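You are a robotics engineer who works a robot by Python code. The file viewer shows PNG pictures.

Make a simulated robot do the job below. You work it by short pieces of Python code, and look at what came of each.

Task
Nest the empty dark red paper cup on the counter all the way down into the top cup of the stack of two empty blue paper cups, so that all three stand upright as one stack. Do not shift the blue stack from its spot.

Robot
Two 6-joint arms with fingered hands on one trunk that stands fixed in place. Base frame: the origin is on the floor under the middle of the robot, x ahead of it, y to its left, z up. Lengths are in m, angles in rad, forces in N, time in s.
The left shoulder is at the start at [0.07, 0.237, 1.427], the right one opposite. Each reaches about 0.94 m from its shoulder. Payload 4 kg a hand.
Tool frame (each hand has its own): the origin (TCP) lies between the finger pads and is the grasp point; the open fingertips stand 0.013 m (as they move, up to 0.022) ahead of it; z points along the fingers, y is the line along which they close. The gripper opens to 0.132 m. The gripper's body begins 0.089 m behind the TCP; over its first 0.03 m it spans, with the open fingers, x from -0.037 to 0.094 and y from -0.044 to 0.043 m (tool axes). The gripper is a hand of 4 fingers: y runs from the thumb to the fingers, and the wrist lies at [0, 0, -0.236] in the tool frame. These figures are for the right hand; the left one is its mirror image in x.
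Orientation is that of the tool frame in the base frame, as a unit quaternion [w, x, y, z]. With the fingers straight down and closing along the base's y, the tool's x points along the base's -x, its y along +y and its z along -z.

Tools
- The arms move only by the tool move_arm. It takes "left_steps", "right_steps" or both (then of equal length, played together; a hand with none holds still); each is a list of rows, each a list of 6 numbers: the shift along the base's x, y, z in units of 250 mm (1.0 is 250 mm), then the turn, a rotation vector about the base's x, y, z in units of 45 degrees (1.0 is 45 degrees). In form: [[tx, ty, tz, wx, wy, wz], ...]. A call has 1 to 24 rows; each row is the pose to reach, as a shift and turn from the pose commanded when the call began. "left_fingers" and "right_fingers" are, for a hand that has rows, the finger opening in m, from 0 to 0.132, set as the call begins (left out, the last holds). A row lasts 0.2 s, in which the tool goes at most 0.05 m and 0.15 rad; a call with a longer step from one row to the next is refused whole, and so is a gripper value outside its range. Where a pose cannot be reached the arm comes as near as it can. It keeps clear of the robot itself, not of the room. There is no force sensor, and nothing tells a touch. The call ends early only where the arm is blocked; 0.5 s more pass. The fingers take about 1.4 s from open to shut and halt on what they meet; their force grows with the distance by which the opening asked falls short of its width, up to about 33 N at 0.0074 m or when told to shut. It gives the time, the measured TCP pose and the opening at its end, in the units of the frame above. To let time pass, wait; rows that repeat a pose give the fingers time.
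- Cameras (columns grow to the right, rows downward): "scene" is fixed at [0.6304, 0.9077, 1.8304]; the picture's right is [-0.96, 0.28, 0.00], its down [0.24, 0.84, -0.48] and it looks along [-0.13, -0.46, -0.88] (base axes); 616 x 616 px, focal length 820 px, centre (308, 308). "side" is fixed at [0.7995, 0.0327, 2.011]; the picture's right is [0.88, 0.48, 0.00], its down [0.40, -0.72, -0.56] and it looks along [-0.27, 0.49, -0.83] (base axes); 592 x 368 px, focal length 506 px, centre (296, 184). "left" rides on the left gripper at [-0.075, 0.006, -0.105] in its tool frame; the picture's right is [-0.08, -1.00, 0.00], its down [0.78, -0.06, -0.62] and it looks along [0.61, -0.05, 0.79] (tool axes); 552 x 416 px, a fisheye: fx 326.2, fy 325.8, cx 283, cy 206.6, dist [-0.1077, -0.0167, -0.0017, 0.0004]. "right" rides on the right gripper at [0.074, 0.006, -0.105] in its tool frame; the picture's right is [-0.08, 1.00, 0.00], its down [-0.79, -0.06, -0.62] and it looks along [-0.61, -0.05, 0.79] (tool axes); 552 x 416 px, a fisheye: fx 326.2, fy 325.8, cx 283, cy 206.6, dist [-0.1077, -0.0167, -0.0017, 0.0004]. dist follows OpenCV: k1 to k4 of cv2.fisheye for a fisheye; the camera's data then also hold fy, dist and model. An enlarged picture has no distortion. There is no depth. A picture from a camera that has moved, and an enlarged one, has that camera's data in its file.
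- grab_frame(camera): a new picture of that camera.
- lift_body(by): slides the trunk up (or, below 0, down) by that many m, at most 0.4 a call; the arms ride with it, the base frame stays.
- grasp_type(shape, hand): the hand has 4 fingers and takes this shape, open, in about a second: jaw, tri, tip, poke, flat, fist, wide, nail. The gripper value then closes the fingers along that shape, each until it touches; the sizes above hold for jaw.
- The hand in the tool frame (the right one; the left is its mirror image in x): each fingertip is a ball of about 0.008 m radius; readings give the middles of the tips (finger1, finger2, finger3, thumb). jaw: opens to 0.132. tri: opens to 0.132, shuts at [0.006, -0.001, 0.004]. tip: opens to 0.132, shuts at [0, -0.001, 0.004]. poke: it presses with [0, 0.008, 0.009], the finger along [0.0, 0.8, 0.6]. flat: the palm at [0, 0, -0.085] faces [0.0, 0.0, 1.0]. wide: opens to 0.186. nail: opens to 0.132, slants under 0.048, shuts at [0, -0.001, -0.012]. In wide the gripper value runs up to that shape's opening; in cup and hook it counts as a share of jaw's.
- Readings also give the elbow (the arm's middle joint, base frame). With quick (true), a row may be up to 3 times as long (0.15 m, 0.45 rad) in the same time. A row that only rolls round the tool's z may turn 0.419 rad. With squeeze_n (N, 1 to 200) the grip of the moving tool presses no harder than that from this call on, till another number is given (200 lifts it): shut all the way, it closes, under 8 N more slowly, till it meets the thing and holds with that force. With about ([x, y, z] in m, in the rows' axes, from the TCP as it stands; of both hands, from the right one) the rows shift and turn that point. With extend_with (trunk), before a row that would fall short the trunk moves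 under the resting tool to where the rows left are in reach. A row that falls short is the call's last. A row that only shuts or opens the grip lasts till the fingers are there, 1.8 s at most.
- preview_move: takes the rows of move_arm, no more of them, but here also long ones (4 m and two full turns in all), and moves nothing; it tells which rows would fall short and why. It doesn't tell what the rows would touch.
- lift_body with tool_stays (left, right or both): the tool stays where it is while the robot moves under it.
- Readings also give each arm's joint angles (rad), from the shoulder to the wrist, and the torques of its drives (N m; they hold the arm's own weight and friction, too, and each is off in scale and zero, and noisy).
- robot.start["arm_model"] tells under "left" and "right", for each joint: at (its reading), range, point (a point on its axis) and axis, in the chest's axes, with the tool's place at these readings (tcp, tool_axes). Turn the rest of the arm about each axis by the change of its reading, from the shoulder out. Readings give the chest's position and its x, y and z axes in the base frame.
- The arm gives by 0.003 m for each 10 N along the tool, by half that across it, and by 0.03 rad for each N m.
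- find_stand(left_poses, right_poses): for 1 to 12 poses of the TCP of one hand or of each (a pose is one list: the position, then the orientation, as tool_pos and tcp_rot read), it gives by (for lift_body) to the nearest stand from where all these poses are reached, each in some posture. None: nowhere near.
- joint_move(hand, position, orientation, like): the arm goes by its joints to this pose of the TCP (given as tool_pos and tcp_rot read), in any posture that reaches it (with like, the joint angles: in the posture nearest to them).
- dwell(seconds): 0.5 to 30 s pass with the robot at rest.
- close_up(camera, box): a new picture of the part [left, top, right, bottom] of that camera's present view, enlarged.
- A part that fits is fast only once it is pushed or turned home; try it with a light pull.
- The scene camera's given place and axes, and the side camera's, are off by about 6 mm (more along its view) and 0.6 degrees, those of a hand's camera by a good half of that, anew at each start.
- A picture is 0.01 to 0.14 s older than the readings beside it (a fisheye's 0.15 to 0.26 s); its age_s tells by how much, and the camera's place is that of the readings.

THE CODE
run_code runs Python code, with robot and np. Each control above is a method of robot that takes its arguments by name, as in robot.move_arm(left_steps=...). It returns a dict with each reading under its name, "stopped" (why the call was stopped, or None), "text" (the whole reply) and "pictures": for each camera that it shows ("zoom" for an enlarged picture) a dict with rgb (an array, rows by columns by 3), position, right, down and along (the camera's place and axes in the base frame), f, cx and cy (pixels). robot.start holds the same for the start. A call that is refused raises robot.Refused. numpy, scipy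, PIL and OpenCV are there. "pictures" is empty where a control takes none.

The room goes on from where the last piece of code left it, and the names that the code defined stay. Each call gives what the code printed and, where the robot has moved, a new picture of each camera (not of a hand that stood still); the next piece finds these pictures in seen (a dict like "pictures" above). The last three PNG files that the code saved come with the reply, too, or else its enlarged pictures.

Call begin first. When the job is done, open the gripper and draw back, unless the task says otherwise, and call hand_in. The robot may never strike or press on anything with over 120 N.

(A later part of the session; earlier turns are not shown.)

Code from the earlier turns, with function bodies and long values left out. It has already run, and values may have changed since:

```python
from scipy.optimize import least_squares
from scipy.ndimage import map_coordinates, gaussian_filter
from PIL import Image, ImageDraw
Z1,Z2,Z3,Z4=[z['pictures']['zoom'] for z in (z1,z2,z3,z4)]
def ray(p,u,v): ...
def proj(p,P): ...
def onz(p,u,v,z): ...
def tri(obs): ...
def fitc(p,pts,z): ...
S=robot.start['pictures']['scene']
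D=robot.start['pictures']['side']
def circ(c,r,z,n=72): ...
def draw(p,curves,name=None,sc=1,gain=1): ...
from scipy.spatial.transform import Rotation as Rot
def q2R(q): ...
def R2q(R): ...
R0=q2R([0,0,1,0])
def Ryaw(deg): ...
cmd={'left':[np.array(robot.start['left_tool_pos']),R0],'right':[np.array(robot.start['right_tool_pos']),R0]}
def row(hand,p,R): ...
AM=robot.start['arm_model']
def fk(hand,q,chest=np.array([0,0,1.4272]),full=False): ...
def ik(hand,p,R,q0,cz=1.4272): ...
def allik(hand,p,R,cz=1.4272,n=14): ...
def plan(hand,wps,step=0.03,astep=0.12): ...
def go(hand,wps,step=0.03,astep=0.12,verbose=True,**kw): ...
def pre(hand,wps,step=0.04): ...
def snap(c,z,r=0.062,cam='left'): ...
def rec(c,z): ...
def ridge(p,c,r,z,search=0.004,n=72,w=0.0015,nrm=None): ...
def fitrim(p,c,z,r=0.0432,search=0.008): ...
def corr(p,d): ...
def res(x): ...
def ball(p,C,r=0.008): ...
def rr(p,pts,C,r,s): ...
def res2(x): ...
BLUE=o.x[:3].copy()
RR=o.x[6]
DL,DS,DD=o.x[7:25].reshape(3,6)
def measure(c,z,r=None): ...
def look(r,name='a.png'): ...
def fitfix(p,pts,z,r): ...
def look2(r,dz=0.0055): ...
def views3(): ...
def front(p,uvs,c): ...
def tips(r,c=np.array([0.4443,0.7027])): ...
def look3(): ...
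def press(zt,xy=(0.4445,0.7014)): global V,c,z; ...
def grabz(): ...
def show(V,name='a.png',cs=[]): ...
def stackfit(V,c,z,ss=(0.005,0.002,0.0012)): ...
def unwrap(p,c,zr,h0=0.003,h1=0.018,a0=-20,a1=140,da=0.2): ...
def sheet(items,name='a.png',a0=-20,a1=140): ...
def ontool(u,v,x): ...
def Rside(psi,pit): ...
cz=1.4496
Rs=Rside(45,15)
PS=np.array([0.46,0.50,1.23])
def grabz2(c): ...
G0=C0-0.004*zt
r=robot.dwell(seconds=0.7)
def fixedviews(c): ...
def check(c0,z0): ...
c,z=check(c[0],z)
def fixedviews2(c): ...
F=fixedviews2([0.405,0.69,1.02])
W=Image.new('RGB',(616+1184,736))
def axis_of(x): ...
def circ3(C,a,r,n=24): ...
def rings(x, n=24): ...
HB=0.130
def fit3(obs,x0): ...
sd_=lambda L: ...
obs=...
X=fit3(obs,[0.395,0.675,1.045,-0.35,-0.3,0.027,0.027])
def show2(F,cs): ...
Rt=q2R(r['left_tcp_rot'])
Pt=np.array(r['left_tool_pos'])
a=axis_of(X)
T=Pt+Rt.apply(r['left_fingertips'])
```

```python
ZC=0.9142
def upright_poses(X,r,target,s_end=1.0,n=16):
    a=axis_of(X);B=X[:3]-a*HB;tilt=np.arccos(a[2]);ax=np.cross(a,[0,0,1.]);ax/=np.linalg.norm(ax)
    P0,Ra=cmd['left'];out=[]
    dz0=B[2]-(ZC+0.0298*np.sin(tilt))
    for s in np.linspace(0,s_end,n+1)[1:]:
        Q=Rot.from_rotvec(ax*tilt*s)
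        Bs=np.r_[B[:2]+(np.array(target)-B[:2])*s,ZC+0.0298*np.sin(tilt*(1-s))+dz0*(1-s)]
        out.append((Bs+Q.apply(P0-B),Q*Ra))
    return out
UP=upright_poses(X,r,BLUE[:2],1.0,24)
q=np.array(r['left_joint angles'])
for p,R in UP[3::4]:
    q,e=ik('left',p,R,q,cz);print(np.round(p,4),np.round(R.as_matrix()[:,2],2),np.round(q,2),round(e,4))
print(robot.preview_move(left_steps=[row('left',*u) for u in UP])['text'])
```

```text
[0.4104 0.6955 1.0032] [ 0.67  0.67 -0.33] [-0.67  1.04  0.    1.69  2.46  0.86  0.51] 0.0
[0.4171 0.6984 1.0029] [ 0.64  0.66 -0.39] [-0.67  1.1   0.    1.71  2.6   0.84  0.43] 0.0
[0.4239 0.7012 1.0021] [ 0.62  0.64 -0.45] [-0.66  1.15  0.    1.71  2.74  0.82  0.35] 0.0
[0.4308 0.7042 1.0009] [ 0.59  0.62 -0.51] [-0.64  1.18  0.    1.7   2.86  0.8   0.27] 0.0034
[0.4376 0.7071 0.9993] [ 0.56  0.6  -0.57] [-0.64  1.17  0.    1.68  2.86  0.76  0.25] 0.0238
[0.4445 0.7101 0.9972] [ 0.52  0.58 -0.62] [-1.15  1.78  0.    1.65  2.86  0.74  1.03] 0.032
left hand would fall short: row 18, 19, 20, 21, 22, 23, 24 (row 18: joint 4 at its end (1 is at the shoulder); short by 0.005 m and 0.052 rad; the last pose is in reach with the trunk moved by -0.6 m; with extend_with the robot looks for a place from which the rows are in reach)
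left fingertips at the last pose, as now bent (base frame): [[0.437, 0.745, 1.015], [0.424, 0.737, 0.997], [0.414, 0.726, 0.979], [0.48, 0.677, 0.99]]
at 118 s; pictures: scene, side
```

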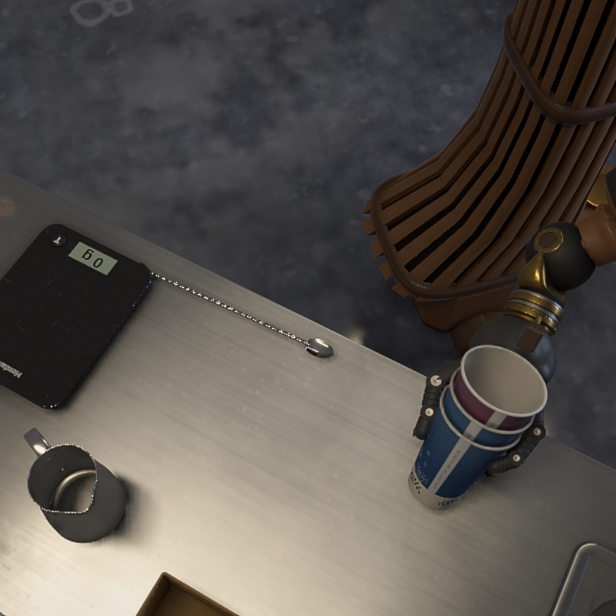

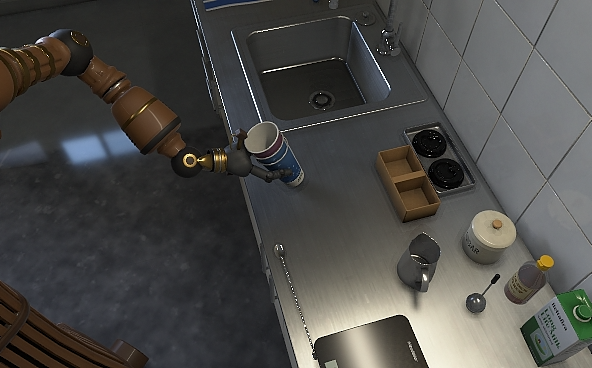

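```python
pf,Rf=UP[-1];Bf=np.r_[BLUE[:2],ZC]
def ik_free(p,R,q0,cz):
    old=AM['left']['range'][4];AM['left']['range'][4]=[-5,5]
    try: return ik('left',p,R,q0,cz)
    finally: AM['left']['range'][4]=old
for czz in (1.456,1.40,1.33,1.25):
    for d in (-40,-25,-12,0,12,25,40):
        Y=Rot.from_euler('z',d,degrees=True);p=Bf+Y.apply(pf-Bf);R=Y*Rf
        q,e=ik_free(p,R,[-0.6,1.1,0,1.7,2.9,0.8,0.3],czz);print(czz,d,np.round(q,2),round(e,4))
```

```text
1.456 -40 [-0.79  1.4   0.    1.38  0.92  0.16  2.03] 0.0
1.456 -25 [-0.83  1.43  0.    1.53  2.6   0.29  0.57] 0.0
1.456 -12 [-0.69  1.31  0.    1.61  3.07  0.52  0.1 ] 0.0
1.456 0 [-0.53  1.17  0.    1.64  3.18  0.77 -0.07] 0.0
1.456 12 [-0.37  1.02  0.    1.64  3.17  1.01 -0.13] 0.0
1.456 25 [-0.2   0.88  0.    1.59  3.1   1.24 -0.15] 0.0
1.456 40 [-0.02  0.75  0.    1.49  3.    1.45 -0.12] 0.0
1.4 -40 [-0.93  1.57  0.    1.36  1.16  0.29  1.99] 0.0368
1.4 -25 [-0.9   1.57  0.    1.54  2.57  0.36  0.74] 0.0402
1.4 -12 [-0.84  1.57  0.    1.67  3.04  0.61  0.42] 0.0298
1.4 0 [-0.79  1.57  0.    1.74  3.24  0.82  0.37] 0.013
1.4 12 [-0.53  1.33  0.    1.77  3.34  1.05  0.1 ] 0.0
1.4 25 [-0.26  1.06  0.    1.72  3.26  1.33 -0.07] 0.0
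1.4 40 [-0.04  0.87  0.    1.62  3.12  1.57 -0.11] 0.0
1.33 -40 [-0.77  1.57  0.    1.24  3.51 -0.32 -0.38] 0.0845
1.33 -25 [-0.73  1.57  0.    1.55  3.1   0.35  0.18] 0.09
1.33 -12 [-0.67  1.57  0.    1.72  3.31  0.74  0.12] 0.0742
1.33 0 [-0.62  1.57  0.    1.79  3.42  0.97  0.16] 0.0526
1.33 12 [-0.58  1.57  0.    1.83  3.51  1.13  0.22] 0.0281
1.33 25 [-0.53  1.57  0.    1.85  3.6   1.28  0.3 ] 0.0001
1.33 40 [-0.05  1.04  0.    1.74  3.29  1.68 -0.08] 0.0
1.25 -40 [-0.4   1.57  0.    1.09  2.5  -0.64  0.53] 0.1215
1.25 -25 [-0.33  1.57  0.    1.54  4.1   0.64 -0.88] 0.1294
1.25 -12 [-0.36  1.57  0.    1.75  3.7   0.96 -0.31] 0.1093
1.25 0 [-0.36  1.57  0.    1.83  3.65  1.16 -0.12] 0.084
1.25 12 [-0.34  1.57  0.    1.86  3.66  1.32  0.01] 0.0565
1.25 25 [-0.32  1.57  0.    1.87  3.7   1.46  0.13] 0.0258
1.25 40 [-0.51  1.86  0.    1.84  3.98  1.41  0.49] 0.0
at 118 s; pictures: none, as the robot has not moved
```

```python
def stripe_az(X,p,uvs):
    a=axis_of(X);ax=np.cross(a,[0,0,1.]);n=np.linalg.norm(ax);Q=Rot.from_rotvec(ax/max(n,1e-9)*np.arccos(a[2]));out=[]
    for u,v in uvs:
        d=ray(p,u,v);t=np.arange(0.6,1.2,0.0001);P=Q.apply(p['position']+t[:,None]*d-X[:3])
        k=np.argmax((np.hypot(P[:,0],P[:,1])<0.042+0.091*P[:,2])&(P[:,2]<0));out.append(np.degrees(np.arctan2(P[k,1],P[k,0])))
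    return np.round(out,1)
print('stripe edges now',stripe_az(X,F[0],[(243,367),(268,378)]),'start 36.4 52.7')
def upright_poses(X,r,target,yaw,n=24):
    a=axis_of(X);B=X[:3]-a*HB;tilt=np.arccos(a[2]);ax=np.cross(a,[0,0,1.]);ax/=np.linalg.norm(ax)
    P0,Ra=cmd['left'];out=[]
    dz0=B[2]-(ZC+0.0298*np.sin(tilt))
    for s in np.linspace(0,1,n+1)[1:]:
        Q=Rot.from_euler('z',yaw*s,degrees=True)*Rot.from_rotvec(ax*tilt*s)
        Bs=np.r_[B[:2]+(np.array(target)-B[:2])*s,ZC+0.0298*np.sin(tilt*(1-s))+dz0*(1-s)]
        out.append((Bs+Q.apply(P0-B),Q*Ra))
    return out
for yaw in (-21,-24,-27):
    UP=upright_poses(X,r,BLUE[:2],yaw);q=np.array(r['left_joint angles']);print('yaw',yaw)
    pf,Rf=UP[-1];h=Rf.as_matrix()[:,2].copy();h[2]=0;h/=np.linalg.norm(h)
    for p,R in UP[3::4]+[(pf-0.02*h+[0,0,0.003],Rf),(pf-0.05*h+[0,0,0.005],Rf),(pf-0.09*h+[0,0,0.005],Rf)]:
        q,e=ik('left',p,R,q,cz);print(np.round(p,4),np.round(R.as_matrix()[:,2],2),np.round(q,2),round(e,4))
```

```text
stripe edges now [33.2 46.1] start 36.4 52.7
yaw -21
[0.4101 0.6972 1.0032] [ 0.71  0.63 -0.33] [-0.72  1.08  0.    1.68  2.4   0.81  0.59] 0.0
[0.4169 0.701  1.0029] [ 0.72  0.58 -0.39] [-0.77  1.19  0.    1.67  2.47  0.74  0.61] 0.0
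[0.4241 0.7043 1.0021] [ 0.73  0.52 -0.45] [-0.82  1.29  0.    1.66  2.53  0.67  0.64] 0.0
[0.4317 0.707  1.0009] [ 0.72  0.46 -0.51] [-0.87  1.39  0.    1.64  2.57  0.6   0.68] 0.0
[0.4397 0.7089 0.9993] [ 0.71  0.41 -0.57] [-0.93  1.5   0.    1.61  2.6   0.52  0.74] 0.0
[0.4478 0.7102 0.9972] [ 0.69  0.36 -0.62] [-0.96  1.57  0.    1.57  2.61  0.43  0.76] 0.0002
[0.43   0.701  1.0002] [ 0.69  0.36 -0.62] [-1.    1.57  0.    1.6   2.57  0.49  0.81] 0.0127
[0.4033 0.6873 1.0022] [ 0.69  0.36 -0.62] [-1.07  1.57  0.    1.65  2.51  0.59  0.87] 0.0276
[0.3677 0.669  1.0022] [ 0.69  0.36 -0.62] [-1.15  1.55  0.    1.72  2.45  0.72  0.9 ] 0.0414
yaw -24
[0.4101 0.6974 1.0032] [ 0.71  0.62 -0.33] [-0.72  1.09  0.    1.68  2.39  0.8   0.6 ] 0.0
[0.4168 0.7014 1.0029] [ 0.73  0.56 -0.39] [-0.78  1.2   0.    1.67  2.45  0.73  0.64] 0.0
[0.4242 0.7048 1.0021] [ 0.74  0.5  -0.45] [-0.84  1.31  0.    1.65  2.49  0.66  0.7 ] 0.0
[0.4319 0.7074 1.0009] [ 0.74  0.44 -0.51] [-0.91  1.42  0.    1.62  2.5   0.58  0.77] 0.0
[0.44   0.7091 0.9993] [ 0.73  0.38 -0.57] [-1.01  1.57  0.    1.59  2.47  0.53  0.93] 0.0005
[0.4483 0.7101 0.9972] [ 0.71  0.32 -0.62] [-0.97  1.57  0.    1.55  2.48  0.39  0.86] 0.0014
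[0.43   0.7019 1.0002] [ 0.71  0.32 -0.62] [-1.01  1.57  0.    1.57  2.44  0.45  0.9 ] 0.0142
[0.4027 0.6896 1.0022] [ 0.71  0.32 -0.62] [-1.08  1.57  0.    1.62  2.38  0.55  0.97] 0.0296
[0.3662 0.6732 1.0022] [ 0.71  0.32 -0.62] [-1.15  1.53  0.    1.68  2.33  0.66  0.97] 0.0442
yaw -27
[0.41   0.6976 1.0032] [ 0.72  0.62 -0.33] [-0.73  1.1   0.    1.67  2.38  0.79  0.62] 0.0
[0.4168 0.7018 1.0029] [ 0.74  0.55 -0.39] [-0.79  1.21  0.    1.66  2.43  0.72  0.67] 0.0
[0.4243 0.7052 1.0021] [ 0.75  0.48 -0.45] [-0.86  1.33  0.    1.64  2.45  0.64  0.75] 0.0
[0.4321 0.7077 1.0009] [ 0.75  0.41 -0.51] [-0.94  1.46  0.    1.61  2.43  0.57  0.87] 0.0
[0.4403 0.7093 0.9993] [ 0.75  0.35 -0.57] [-1.02  1.57  0.    1.57  2.36  0.5   1.01] 0.0015
[0.4487 0.71   0.9972] [ 0.73  0.28 -0.62] [-0.98  1.57  0.    1.52  2.32  0.35  0.98] 0.002
[0.4301 0.7027 1.0002] [ 0.73  0.28 -0.62] [-1.02  1.57  0.    1.54  2.28  0.41  1.03] 0.0151
[0.4021 0.6919 1.0022] [ 0.73  0.28 -0.62] [-1.1   1.57  0.    1.58  2.23  0.52  1.08] 0.0308
[0.3648 0.6774 1.0022] [ 0.73  0.28 -0.62] [-1.15  1.52  0.    1.63  2.18  0.61  1.07] 0.0461
at 118 s; pictures: none, as the robot has not moved
```

```python
def upright_poses(X,target,yaw,resid,n=24):
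    a=axis_of(X);B=X[:3]-a*HB;tilt=np.arccos(a[2]);ax=np.cross(a,[0,0,1.]);ax/=np.linalg.norm(ax)
    P0,Ra=cmd['left'];out=[];tt=tilt-np.radians(resid)
    dz0=B[2]-(ZC+0.0298*np.sin(tilt))
    for s in np.linspace(0,1,n+1)[1:]:
        Q=Rot.from_euler('z',yaw*s,degrees=True)*Rot.from_rotvec(ax*tt*s)
        Bs=np.r_[B[:2]+(np.array(target)-B[:2])*s,ZC+0.0298*np.sin(tilt-tt*s)+dz0*(1-s)]
        out.append((Bs+Q.apply(P0-B),Q*Ra))
    return out
for resid in (0,2,4,6):
    for yaw in (-10,-13,-16,-19):
        UP=upright_poses(X,BLUE[:2],yaw,resid,6);q=np.array(r['left_joint angles'])
        for p,R in UP: q,e=ik_free(p,R,q,cz)
        print(resid,yaw,np.round(q,2),round(e,4))
```

```text
0 -10 [-0.71  1.35  0.    1.63  3.08  0.57  0.15] 0.0
0 -13 [-0.76  1.39  0.    1.62  3.01  0.51  0.24] 0.0
0 -16 [-0.81  1.44  0.    1.6   2.91  0.46  0.37] 0.0
0 -19 [-0.88  1.5   0.    1.59  2.76  0.43  0.55] 0.0
2 -10 [-0.73  1.35  0.    1.64  2.98  0.58  0.25] 0.0
2 -13 [-0.79  1.4   0.    1.63  2.9   0.53  0.36] 0.0
2 -16 [-0.84  1.45  0.    1.61  2.79  0.49  0.5 ] 0.0
2 -19 [-0.92  1.51  0.    1.59  2.64  0.46  0.69] 0.0
4 -10 [-0.75  1.34  0.    1.65  2.89  0.6   0.34] 0.0
4 -13 [-0.81  1.39  0.    1.63  2.8   0.55  0.45] 0.0
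4 -16 [-0.86  1.44  0.    1.62  2.69  0.51  0.59] 0.0
4 -19 [-0.93  1.5   0.    1.6   2.55  0.49  0.77] 0.0
6 -10 [-0.77  1.33  0.    1.65  2.8   0.61  0.42] 0.0
6 -13 [-0.82  1.38  0.    1.64  2.71  0.57  0.53] 0.0
6 -16 [-0.87  1.42  0.    1.62  2.61  0.54  0.66] 0.0
6 -19 [-0.92  1.47  0.    1.6   2.48  0.52  0.81] 0.0
at 118 s; pictures: none, as the robot has not moved
```

```python
UP=upright_poses(X,BLUE[:2],-16,2.5,24)
print(robot.preview_move(left_steps=[row('left',*u) for u in UP])['text'])
def carryX(X,r0,r1):
    Ra,Rb=q2R(r0['left_tcp_rot']),q2R(r1['left_tcp_rot']);Q=Rb*Ra.inv()
    C=np.array(r1['left_tool_pos'])+Q.apply(X[:3]-np.array(r0['left_tool_pos']));a=Q.apply(axis_of(X))
    return np.r_[C,a[0]/a[2],a[1]/a[2],X[5:]]
rX=r
r=go('left',UP[:12])
r=robot.dwell(seconds=0.5);print(r['left_gripper_width'],r['left_fingertips'])
Xp=carryX(X,rX,r);F=fixedviews2([0.42,0.695,1.02]);show2(F,rings(Xp));print(Xp)
```

```text
every row is in reach
left fingertips at the last pose, as now bent (base frame): [[0.445, 0.745, 1.017], [0.432, 0.74, 0.998], [0.42, 0.734, 0.98], [0.469, 0.668, 0.992]]
{'left_tool_pos': [0.4224, 0.703, 1.0021], 'left_tcp_rot': [0.5, -0.258, 0.806, 0.184], 'left_gripper_width': 0.0632, 'left_joint angles': [-0.791, 1.248, 0.0, 1.679, 2.55, 0.717, 0.604], 'left_joint torques': [0.77, 11.68, 0.06, 1.94, -0.39, 0.64, 0.12], 'left_elbow': [0.0096, 0.5764, 1.3488], "left joints allow a turn about the tool's z of": [3.491, -2.269]} [0.0003, -0.0001, 1.4496]
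0.0632 [[-0.0226, 0.0326, 0.0052], [0.0, 0.0323, 0.0052], [0.023, 0.0313, 0.0055], [-0.0003, -0.0487, 0.0043]]
[ 0.41375552  0.69026026  1.04755393 -0.22077986 -0.09862965  0.02828145
  0.02682782]
at 121 s; pictures: scene, left, side, a.png
```

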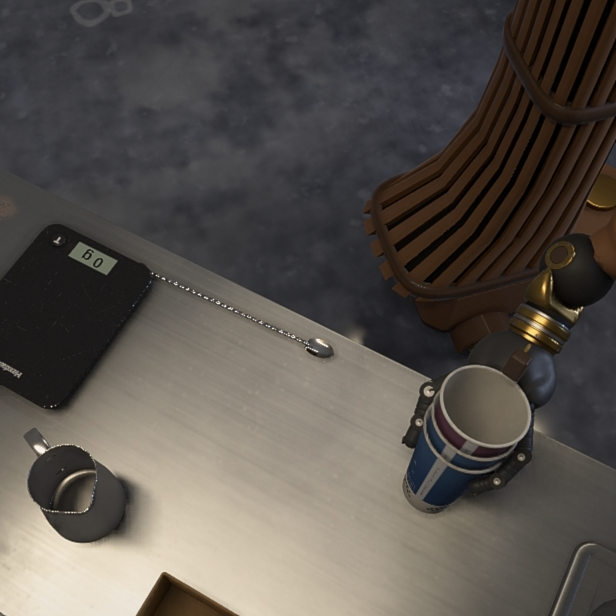

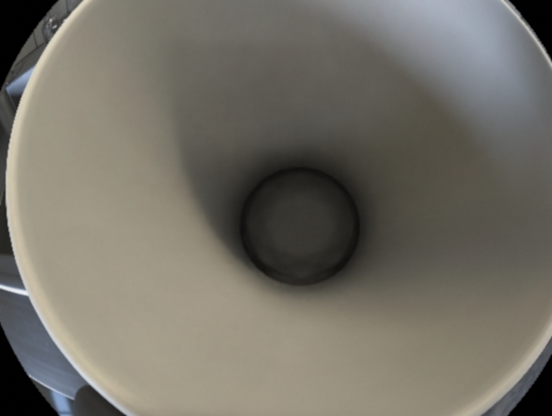

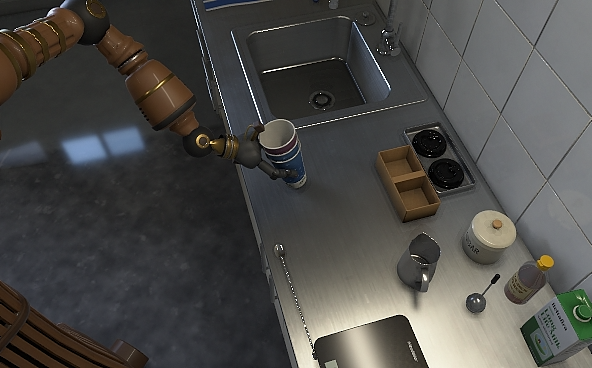

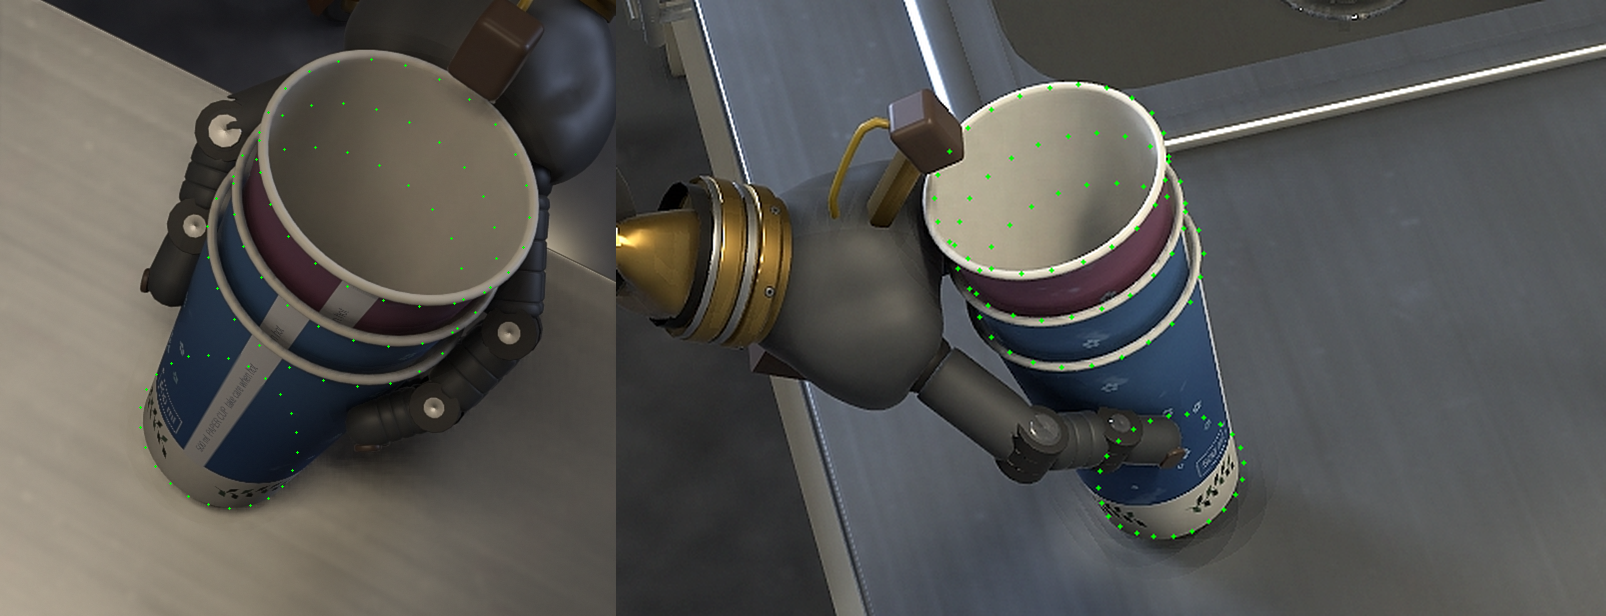

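```python
r=go('left',UP[12:])
r=robot.dwell(seconds=0.7);print(r['left_tool_pos'],r['left_gripper_width'],r['left_fingertips'])
Xp=carryX(X,rX,r);F=fixedviews2([0.44,0.70,1.02]);print(Xp)
def ridge3(p,C,a,search,n=90,w=0.0015,front=False):
    g=gaussian_filter(p['rgb'].astype(float).mean(2),1.0);out=[]
    P=circ3(C,a,RR,n);Qp=proj(p,P);v=p['position']-C;v-=a*(v@a);v/=np.linalg.norm(v)
    for i in range(n):
        if front and (P[i]-C)@v/RR<0.35: continue
        q0=Qp[i];tg=Qp[(i+1)%n]-Qp[(i-1)%n];tg/=np.linalg.norm(tg);nn=np.array([tg[1],-tg[0]]);ppm=p['f']/((P[i]-p['position'])@p['along'])
        s=np.arange(-search*ppm,search*ppm,0.25);hw=w*ppm
        def val(o):
            Q=q0+np.outer(s+o,nn);return map_coordinates(g,[Q[:,1]-.5,Q[:,0]-.5],order=1,cval=np.nan)
        a1=val(-0.6*hw)-val(-1.4*hw);a2=val(0.6*hw)-val(1.4*hw);sc=a1+a2+np.minimum(a1,a2)
        if np.isnan(sc).any(): continue
        k=np.argmax(sc)
        if min(a1[k],a2[k])>3 and 0<k<len(s)-1: out.append(q0+s[k]*nn)
    return out
def auto3(F,x,ss=(0.004,0.002)):
    for s in ss:
        a=axis_of(x);obs=[]
        for p in F:
            for k in range(3):
                pts=ridge3(p,x[:3]+a*[0,x[5],x[5]+x[6]][k],a,s,front=k<2)
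                if pts: obs.append((p,k,pts))
        x=fit3(obs,x)
    return x
X2=auto3(F,Xp);show2(F,rings(X2))
```

```text
{'left_tool_pos': [0.4445, 0.709, 1.0002], 'left_tcp_rot': [0.428, -0.196, 0.87, 0.145], 'left_gripper_width': 0.0633, 'left_joint angles': [-0.876, 1.471, 0.0, 1.614, 2.735, 0.506, 0.583], 'left_joint torques': [3.17, 12.11, 0.25, -0.27, -0.16, 0.68, 0.13], 'left_elbow': [0.0639, 0.5931, 1.4003], "left joints allow a turn about the tool's z of": [3.84, -2.443]} [0.0001, -0.0003, 1.4496]
[0.4444, 0.7091, 0.9999] 0.0633 [[-0.0226, 0.0326, 0.0052], [0.0, 0.0323, 0.0052], [0.023, 0.0313, 0.0055], [-0.0003, -0.0487, 0.0043]]
[ 0.4425679   0.70019377  1.04679298 -0.04135874 -0.01598717  0.02828145
  0.02682782]
fit [ 0.4405  0.6998  1.0474 -0.0433 -0.0341  0.0269  0.0274] tilt 3.2 base [0.4462 0.7042 0.9175] lowest 0.9159 res 9e-05 296
fit [ 0.4405  0.6998  1.0473 -0.0429 -0.0335  0.027   0.0275] tilt 3.1 base [0.4461 0.7041 0.9175] lowest 0.9159 res 0.0001 294
at 125 s; pictures: scene, left, side, a.png
```

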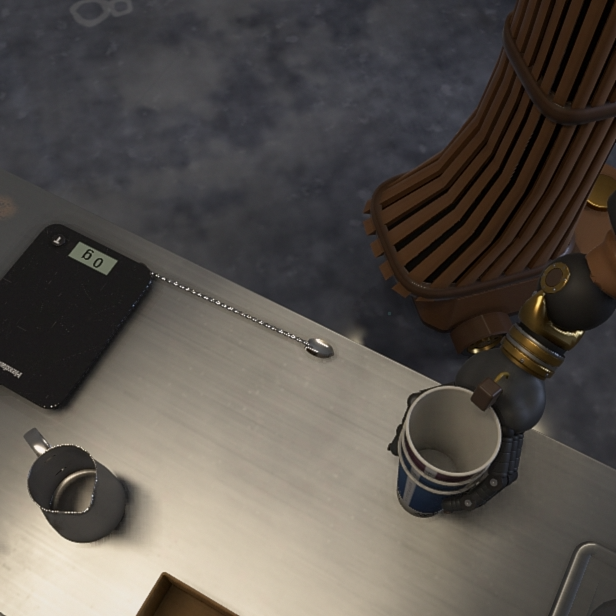

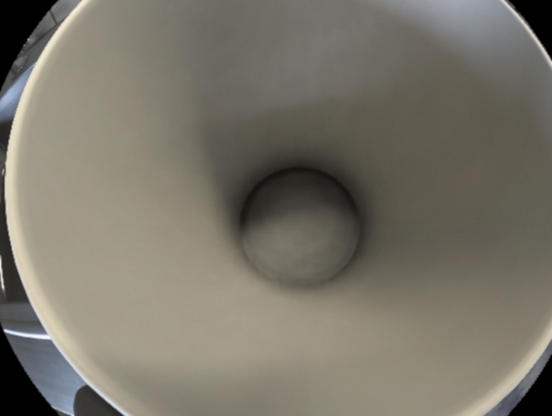

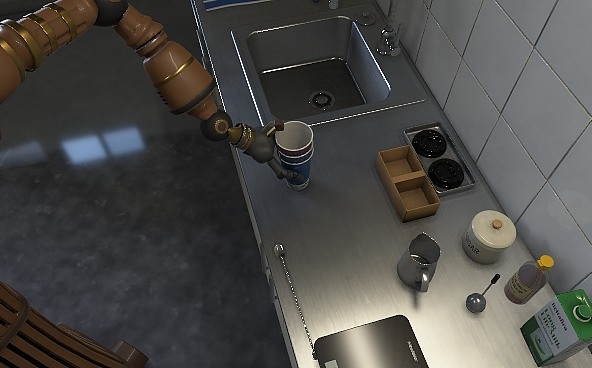

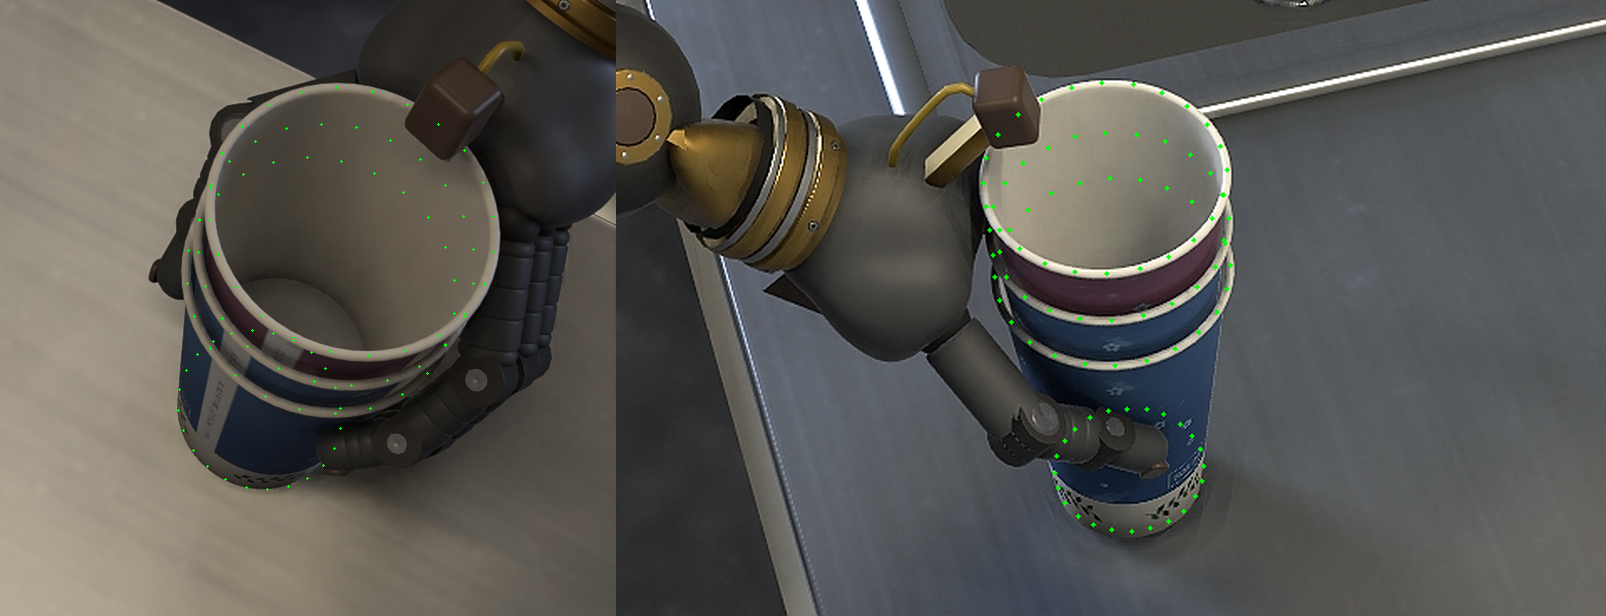

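```python
P0,Ra=cmd['left'];B=np.array([0.4461,0.7041,0.9175])
Q=Rot.from_rotvec([-0.02,0.008,0])
p1=B+[0.0004,-0.002,-0.002]+Q.apply(P0-B);R1_=Q*Ra
print(ik('left',p1,R1_,r['left_joint angles'],cz))
r=go('left',[(p1,R1_)],step=0.001)
r=robot.move_arm(left_steps=[[0]*6]*6,left_fingers=0.085)
r=robot.move_arm(left_steps=[[0]*6]*8,left_fingers=0.118)
r=robot.dwell(seconds=1.0);print(r['left_tool_pos'],r['left_gripper_width'],r['left_fingertips'])
F=fixedviews2([0.44,0.70,1.02])
X3=auto3(F,np.r_[0.446,0.702,1.045,0,0,0.027,0.027],ss=(0.006,0.004,0.002));show2(F,rings(X3))
```

```text
(array([-0.83403845,  1.43785023,  0.        ,  1.60382302,  2.79962918,
        0.4672861 ,  0.49026393]), np.float64(8.052502037864357e-11))
{'left_tool_pos': [0.4452, 0.7088, 0.9962], 'left_tcp_rot': [0.423, -0.202, 0.873, 0.138], 'left_gripper_width': 0.0633, 'left_joint angles': [-0.862, 1.463, 0.0, 1.607, 2.766, 0.476, 0.555], 'left_joint torques': [2.42, 12.59, -0.08, 0.38, -0.13, 0.53, 0.14], 'left_elbow': [0.0604, 0.5874, 1.3999], "left joints allow a turn about the tool's z of": [3.491, -2.443]} [0.0005, -0.0003, 1.4496]
[0.4449, 0.7084, 0.9965] 0.1188 [[-0.0232, 0.0668, 0.0047], [0.0001, 0.0671, 0.0048], [0.0227, 0.0669, 0.0059], [-0.0002, -0.069, 0.0043]]
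fit [4.463e-01 7.025e-01 1.045e+00 3.900e-03 1.000e-03 2.700e-02 2.730e-02] tilt 0.2 base [0.4458 0.7024 0.915 ] lowest 0.9148 res 0.00012 290
fit [ 4.4650e-01  7.0270e-01  1.0449e+00  8.0000e-04 -1.5000e-03  2.6900e-02
  2.7400e-02] tilt 0.1 base [0.4464 0.7029 0.9149] lowest 0.9149 res 8e-05 291
fit [ 0.4464  0.7028  1.0448  0.0013 -0.0037  0.0269  0.0274] tilt 0.2 base [0.4463 0.7033 0.9148] lowest 0.9147 res 9e-05 285
at 132 s; pictures: scene, left, side, a.png
```

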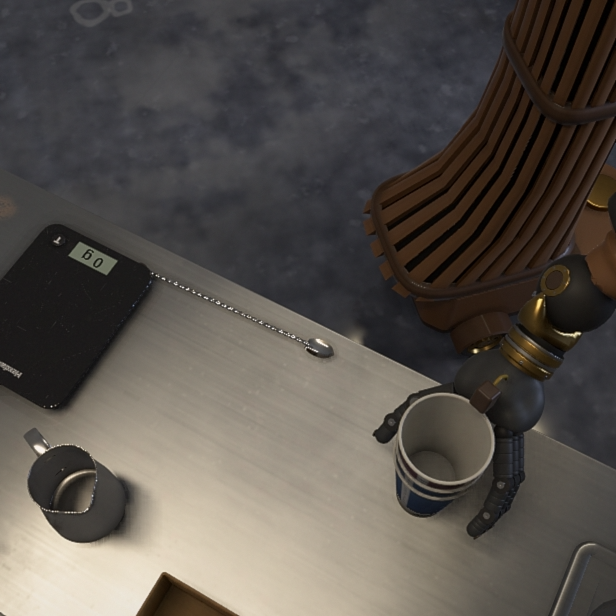

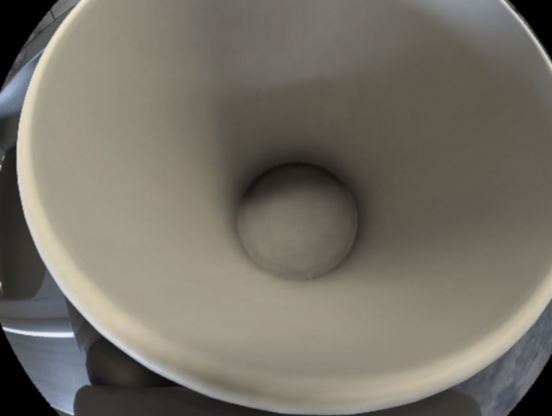

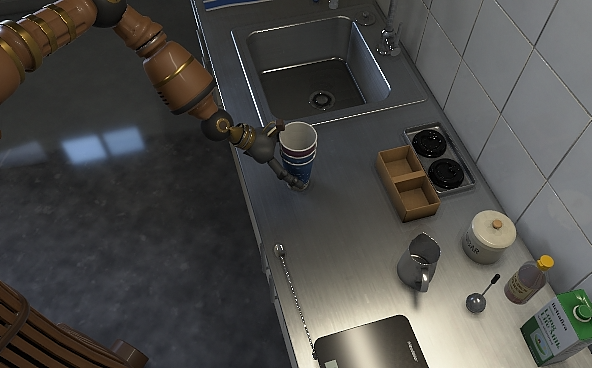

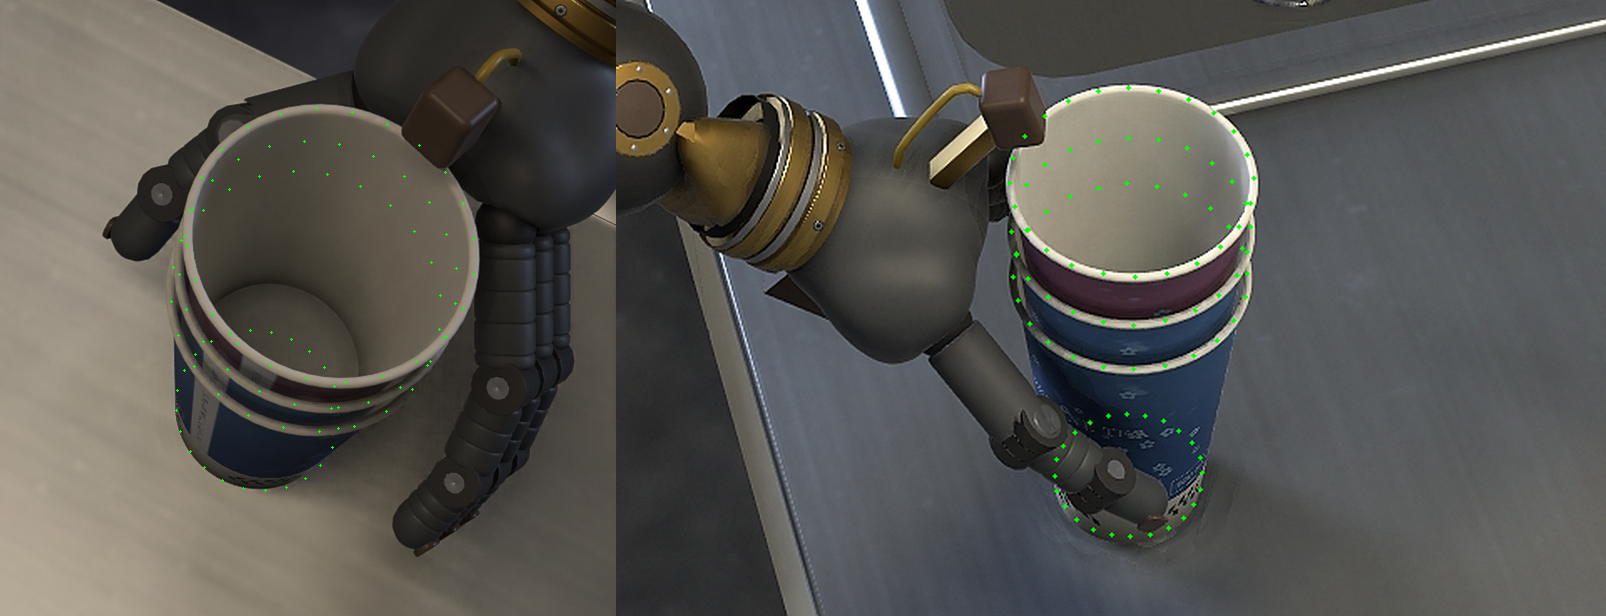

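```python
CS=np.array([0.4464,0.7028])
Rb=Rside(38,18);zb=Rb.as_matrix()[:,2]
pb=np.r_[CS,1.0]-0.04*zb
wp=[(pb,Rb),(np.r_[CS,1.0]-0.11*zb,Rb)]
sph=[((x,y,zz),0.011) for x in (-0.023,0,0.023) for y,zz in ((0.068,0.005),(0.062,-0.025),(0.054,-0.054),(0.035,-0.08))]+[((0,y,zz),0.012) for y,zz in ((-0.07,0.004),(-0.065,-0.02),(-0.055,-0.049),(-0.037,-0.078))]+[((-0.08,0.006,-0.112),0.016),((-0.03,0,-0.10),0.012)]
def clear(p,R):
    out=[]
    for s,rad in sph:
        P=p+R.apply(s);d=np.hypot(*(P[:2]-CS));wall=0.0447 if P[2]>1.036 else 0.042-0.091*(1.045-P[2])
        out.append((np.hypot(max(d-wall,0),P[2]-1.101) if P[2]>1.101 else d-wall)-rad)
    return np.round([min(out[:12]),min(out[12:16]),out[16],out[17]],3)
q=np.array(r['left_joint angles']);print(clear(*cmd['left']))
for p,R in plan('left',wp,0.012,0.06):
    q,e=ik('left',p,R,q,cz);print(np.round(p,3),np.round(q,2),round(e,4),clear(p,R))
print(robot.preview_move(left_steps=[row('left',*u) for u in plan('left',wp,0.012,0.06)])['text'])
```

```text
[0.005 0.011 0.011 0.003]
[0.441 0.705 0.999] [-0.85  1.42  0.    1.63  2.71  0.53  0.57] 0.0 [0.01  0.014 0.012 0.013]
[0.437 0.7   1.001] [-0.84  1.38  0.    1.65  2.65  0.59  0.6 ] 0.0 [0.01  0.017 0.017 0.022]
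[0.433 0.696 1.003] [-0.83  1.33  0.    1.67  2.59  0.65  0.62] 0.0 [0.012 0.019 0.024 0.031]
[0.428 0.692 1.006] [-0.81  1.28  0.    1.69  2.53  0.69  0.63] 0.0 [0.014 0.021 0.033 0.041]
[0.424 0.688 1.008] [-0.79  1.23  0.    1.7   2.47  0.74  0.64] 0.0 [0.018 0.023 0.042 0.05 ]
[0.42  0.684 1.01 ] [-0.78  1.17  0.    1.71  2.41  0.77  0.64] 0.0 [0.019 0.025 0.052 0.059]
[0.416 0.679 1.012] [-0.76  1.12  0.    1.72  2.35  0.81  0.65] 0.0 [0.021 0.027 0.062 0.067]
[0.408 0.673 1.016] [-0.81  1.15  0.    1.76  2.35  0.86  0.69] 0.0 [0.022 0.032 0.074 0.078]
[0.399 0.666 1.02 ] [-0.87  1.2   0.    1.8   2.35  0.91  0.73] 0.0 [0.028 0.038 0.086 0.089]
[0.39  0.659 1.023] [-0.93  1.24  0.    1.83  2.36  0.97  0.77] 0.0 [0.035 0.045 0.097 0.1  ]
[0.381 0.652 1.027] [-0.99  1.3   0.    1.87  2.37  1.04  0.82] 0.0 [0.042 0.053 0.109 0.112]
[0.373 0.645 1.03 ] [-1.07  1.36  0.    1.9   2.38  1.11  0.88] 0.0 [0.051 0.061 0.121 0.123]
[0.364 0.638 1.034] [-1.15  1.45  0.    1.94  2.4   1.2   0.95] 0.0003 [0.059 0.07  0.132 0.134]
every row is in reach
left fingertips at the last pose, as now bent (base frame): [[0.332, 0.698, 1.054], [0.327, 0.694, 1.032], [0.321, 0.69, 1.011], [0.409, 0.586, 1.033]]
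at 132 s; pictures: scene, side
```

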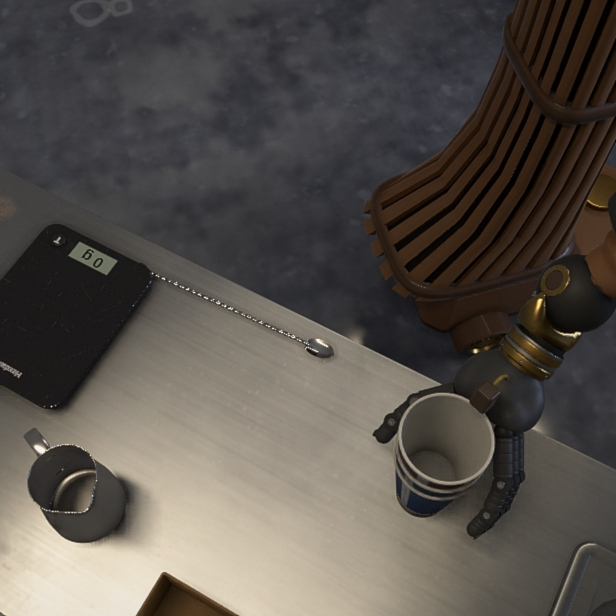

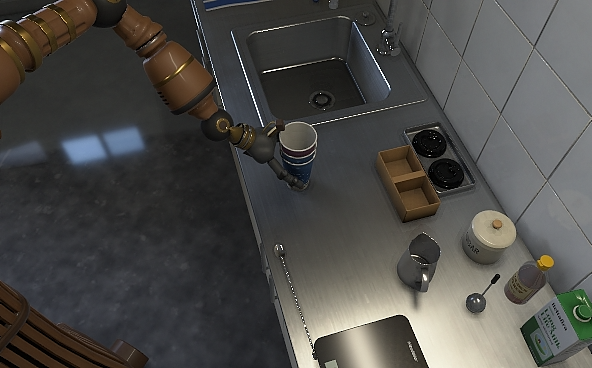

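```python
Re=Rside(45,15);ze=Re.as_matrix()[:,2]
r=go('left',[(pb,Rb),(np.r_[CS,1.0]-0.115*ze,Re)],step=0.006,astep=0.03)
r=robot.dwell(seconds=3)
V=grabz2(CS);c,z=stackfit(V,CS,[1.045,1.072,1.099],ss=(0.003,0.002,0.0012));show(V,cs=[])
print('off spot',c[0]-BLUE[:2])
print('stripe',stripe_az(np.r_[c[0],z[0],0,0,.027,.027],V[1],[(0,0)]) if 0 else '')
sheet([('start low scene',corr(Z2,DS),BLUE[:2],BLUE[2]-0.019)]+[(f'now {k} scene',V[1],c[k],z[k]) for k in (2,1,0)],name='b.png')
```

```text
{'left_tool_pos': [0.3677, 0.6244, 1.0299], 'left_tcp_rot': [0.564, -0.304, 0.733, 0.231], 'left_gripper_width': 0.1188, 'left_joint angles': [-0.866, 1.054, 0.0, 1.948, 2.34, 1.112, 0.585], 'left_joint torques': [-2.2, 9.39, 0.04, 4.39, -0.56, 0.62, 0.22], 'left_elbow': [-0.0434, 0.5504, 1.3124], "left joints allow a turn about the tool's z of": [3.491, -2.443]} [0.0001, -0.0003, 1.4496]
2 [0.4465 0.7026 1.0995] [85, 90, 90] 0.00014
1 [0.4465 0.7027 1.0717] [32, 30, 32] 9e-05
0 [0.4464 0.7027 1.0447] [32, 23, 32] 9e-05
pitches [0.027  0.0278]
off spot [-0.0001045   0.00134991]
stripe
at 141 s; pictures: scene, left, side, a.png, b.png
```

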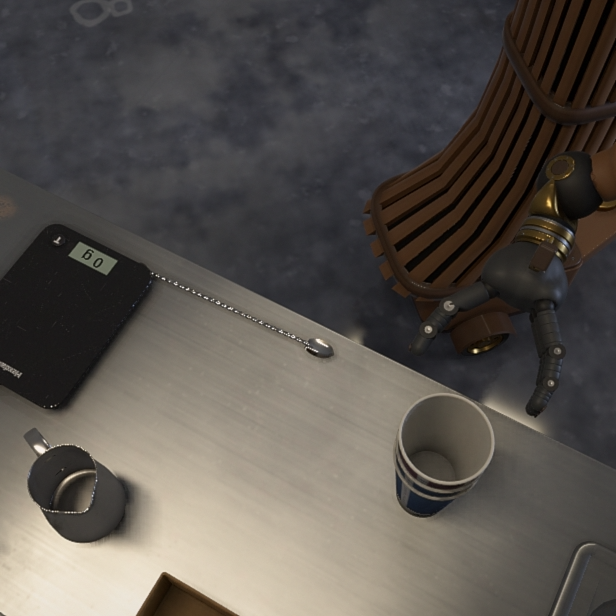

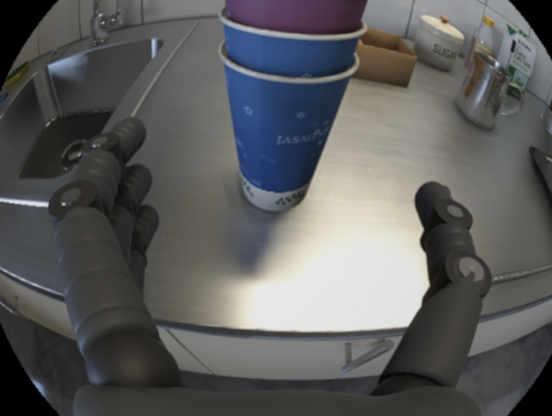

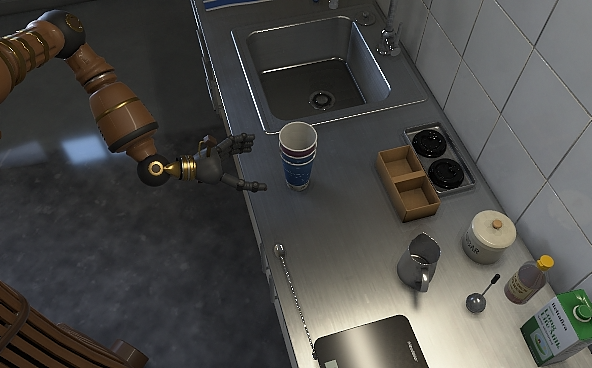

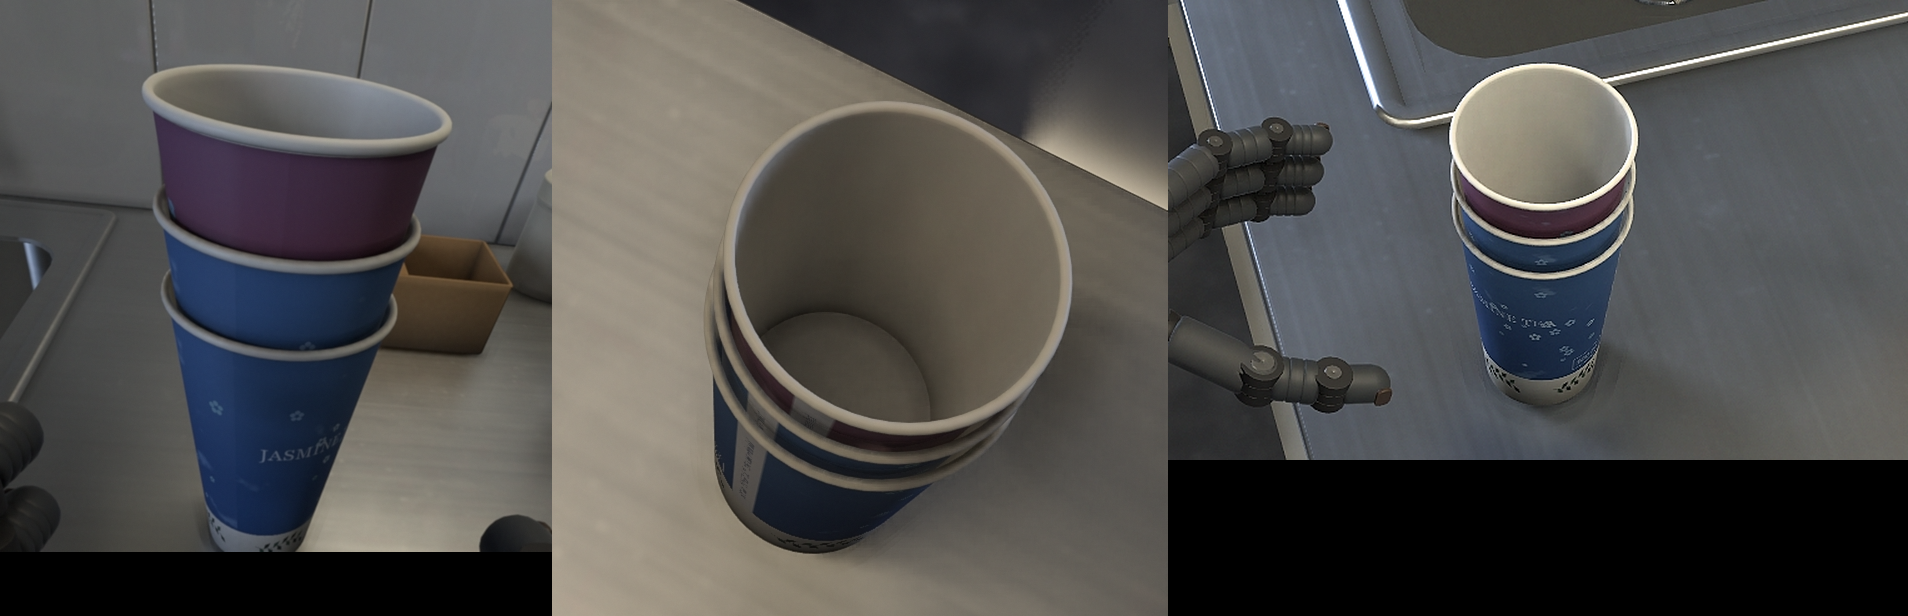

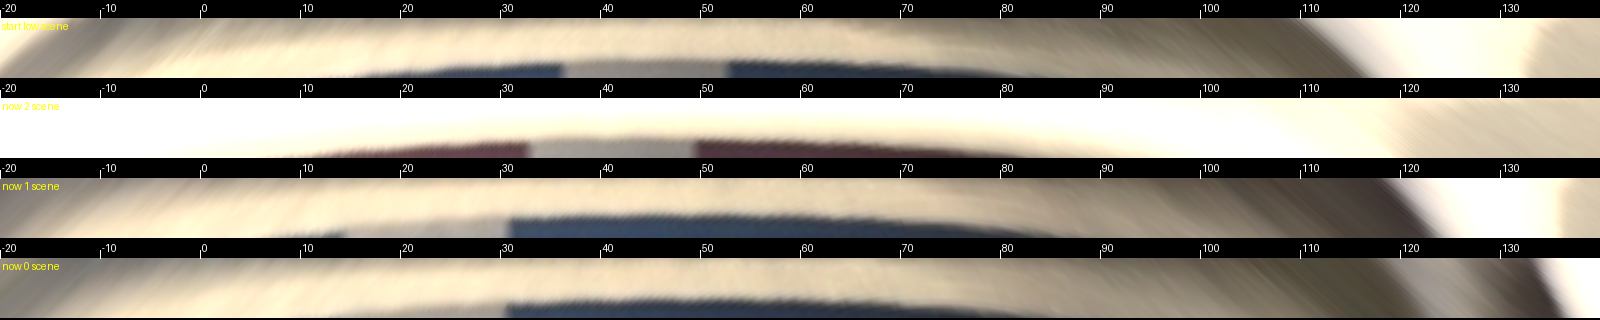

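```python
wp=[([0.40,0.56,1.12],Rs),(PS,Rs)]
pre('left',wp,0.03)
r=go('left',wp,step=0.025)
pt=np.array([0.45,0.58,1.23])
qb,e=ik('left',pt,R0,[0.234,1.365,0,1.689,1.391,-1.831,1.686],cz);print(qb,e)
r=robot.joint_move(hand='left',position=pt.tolist(),orientation=[0,0,1,0],like=qb.tolist());cmd['left']=[pt,R0]
print(r['stopped'],r['left_tool_pos'],r['left_tcp_rot'],r['left_joint angles'])
```

```text
every row is in reach
left fingertips at the last pose, as now bent (base frame): [[0.42, 0.555, 1.251], [0.416, 0.551, 1.229], [0.412, 0.547, 1.206], [0.511, 0.454, 1.229]]
{'left_tool_pos': [0.4598, 0.4989, 1.2312], 'left_tcp_rot': [0.561, -0.304, 0.733, 0.235], 'left_gripper_width': 0.1188, 'left_joint angles': [-0.407, 1.07, 0.0, 2.452, 2.777, 1.559, -0.098], 'left_joint torques': [2.0, 12.06, -0.42, 4.43, -0.88, -0.11, 0.19], 'left_elbow': [0.0293, 0.5505, 1.2788], "left joints allow a turn about the tool's z of": [2.967, -2.967]} [-0.0004, 0.0001, 1.4511]
[ 0.22894255  1.36806608  0.          1.684758    1.39569327 -1.82159667
  1.68606688] 2.652376759058998e-12
None [0.4499, 0.58, 1.229] [0.0, -0.001, 1.0, 0.0] [0.211, 1.388, 0.0, 1.689, 1.412, -1.801, 1.691]
at 150 s; pictures: scene, left, side
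```

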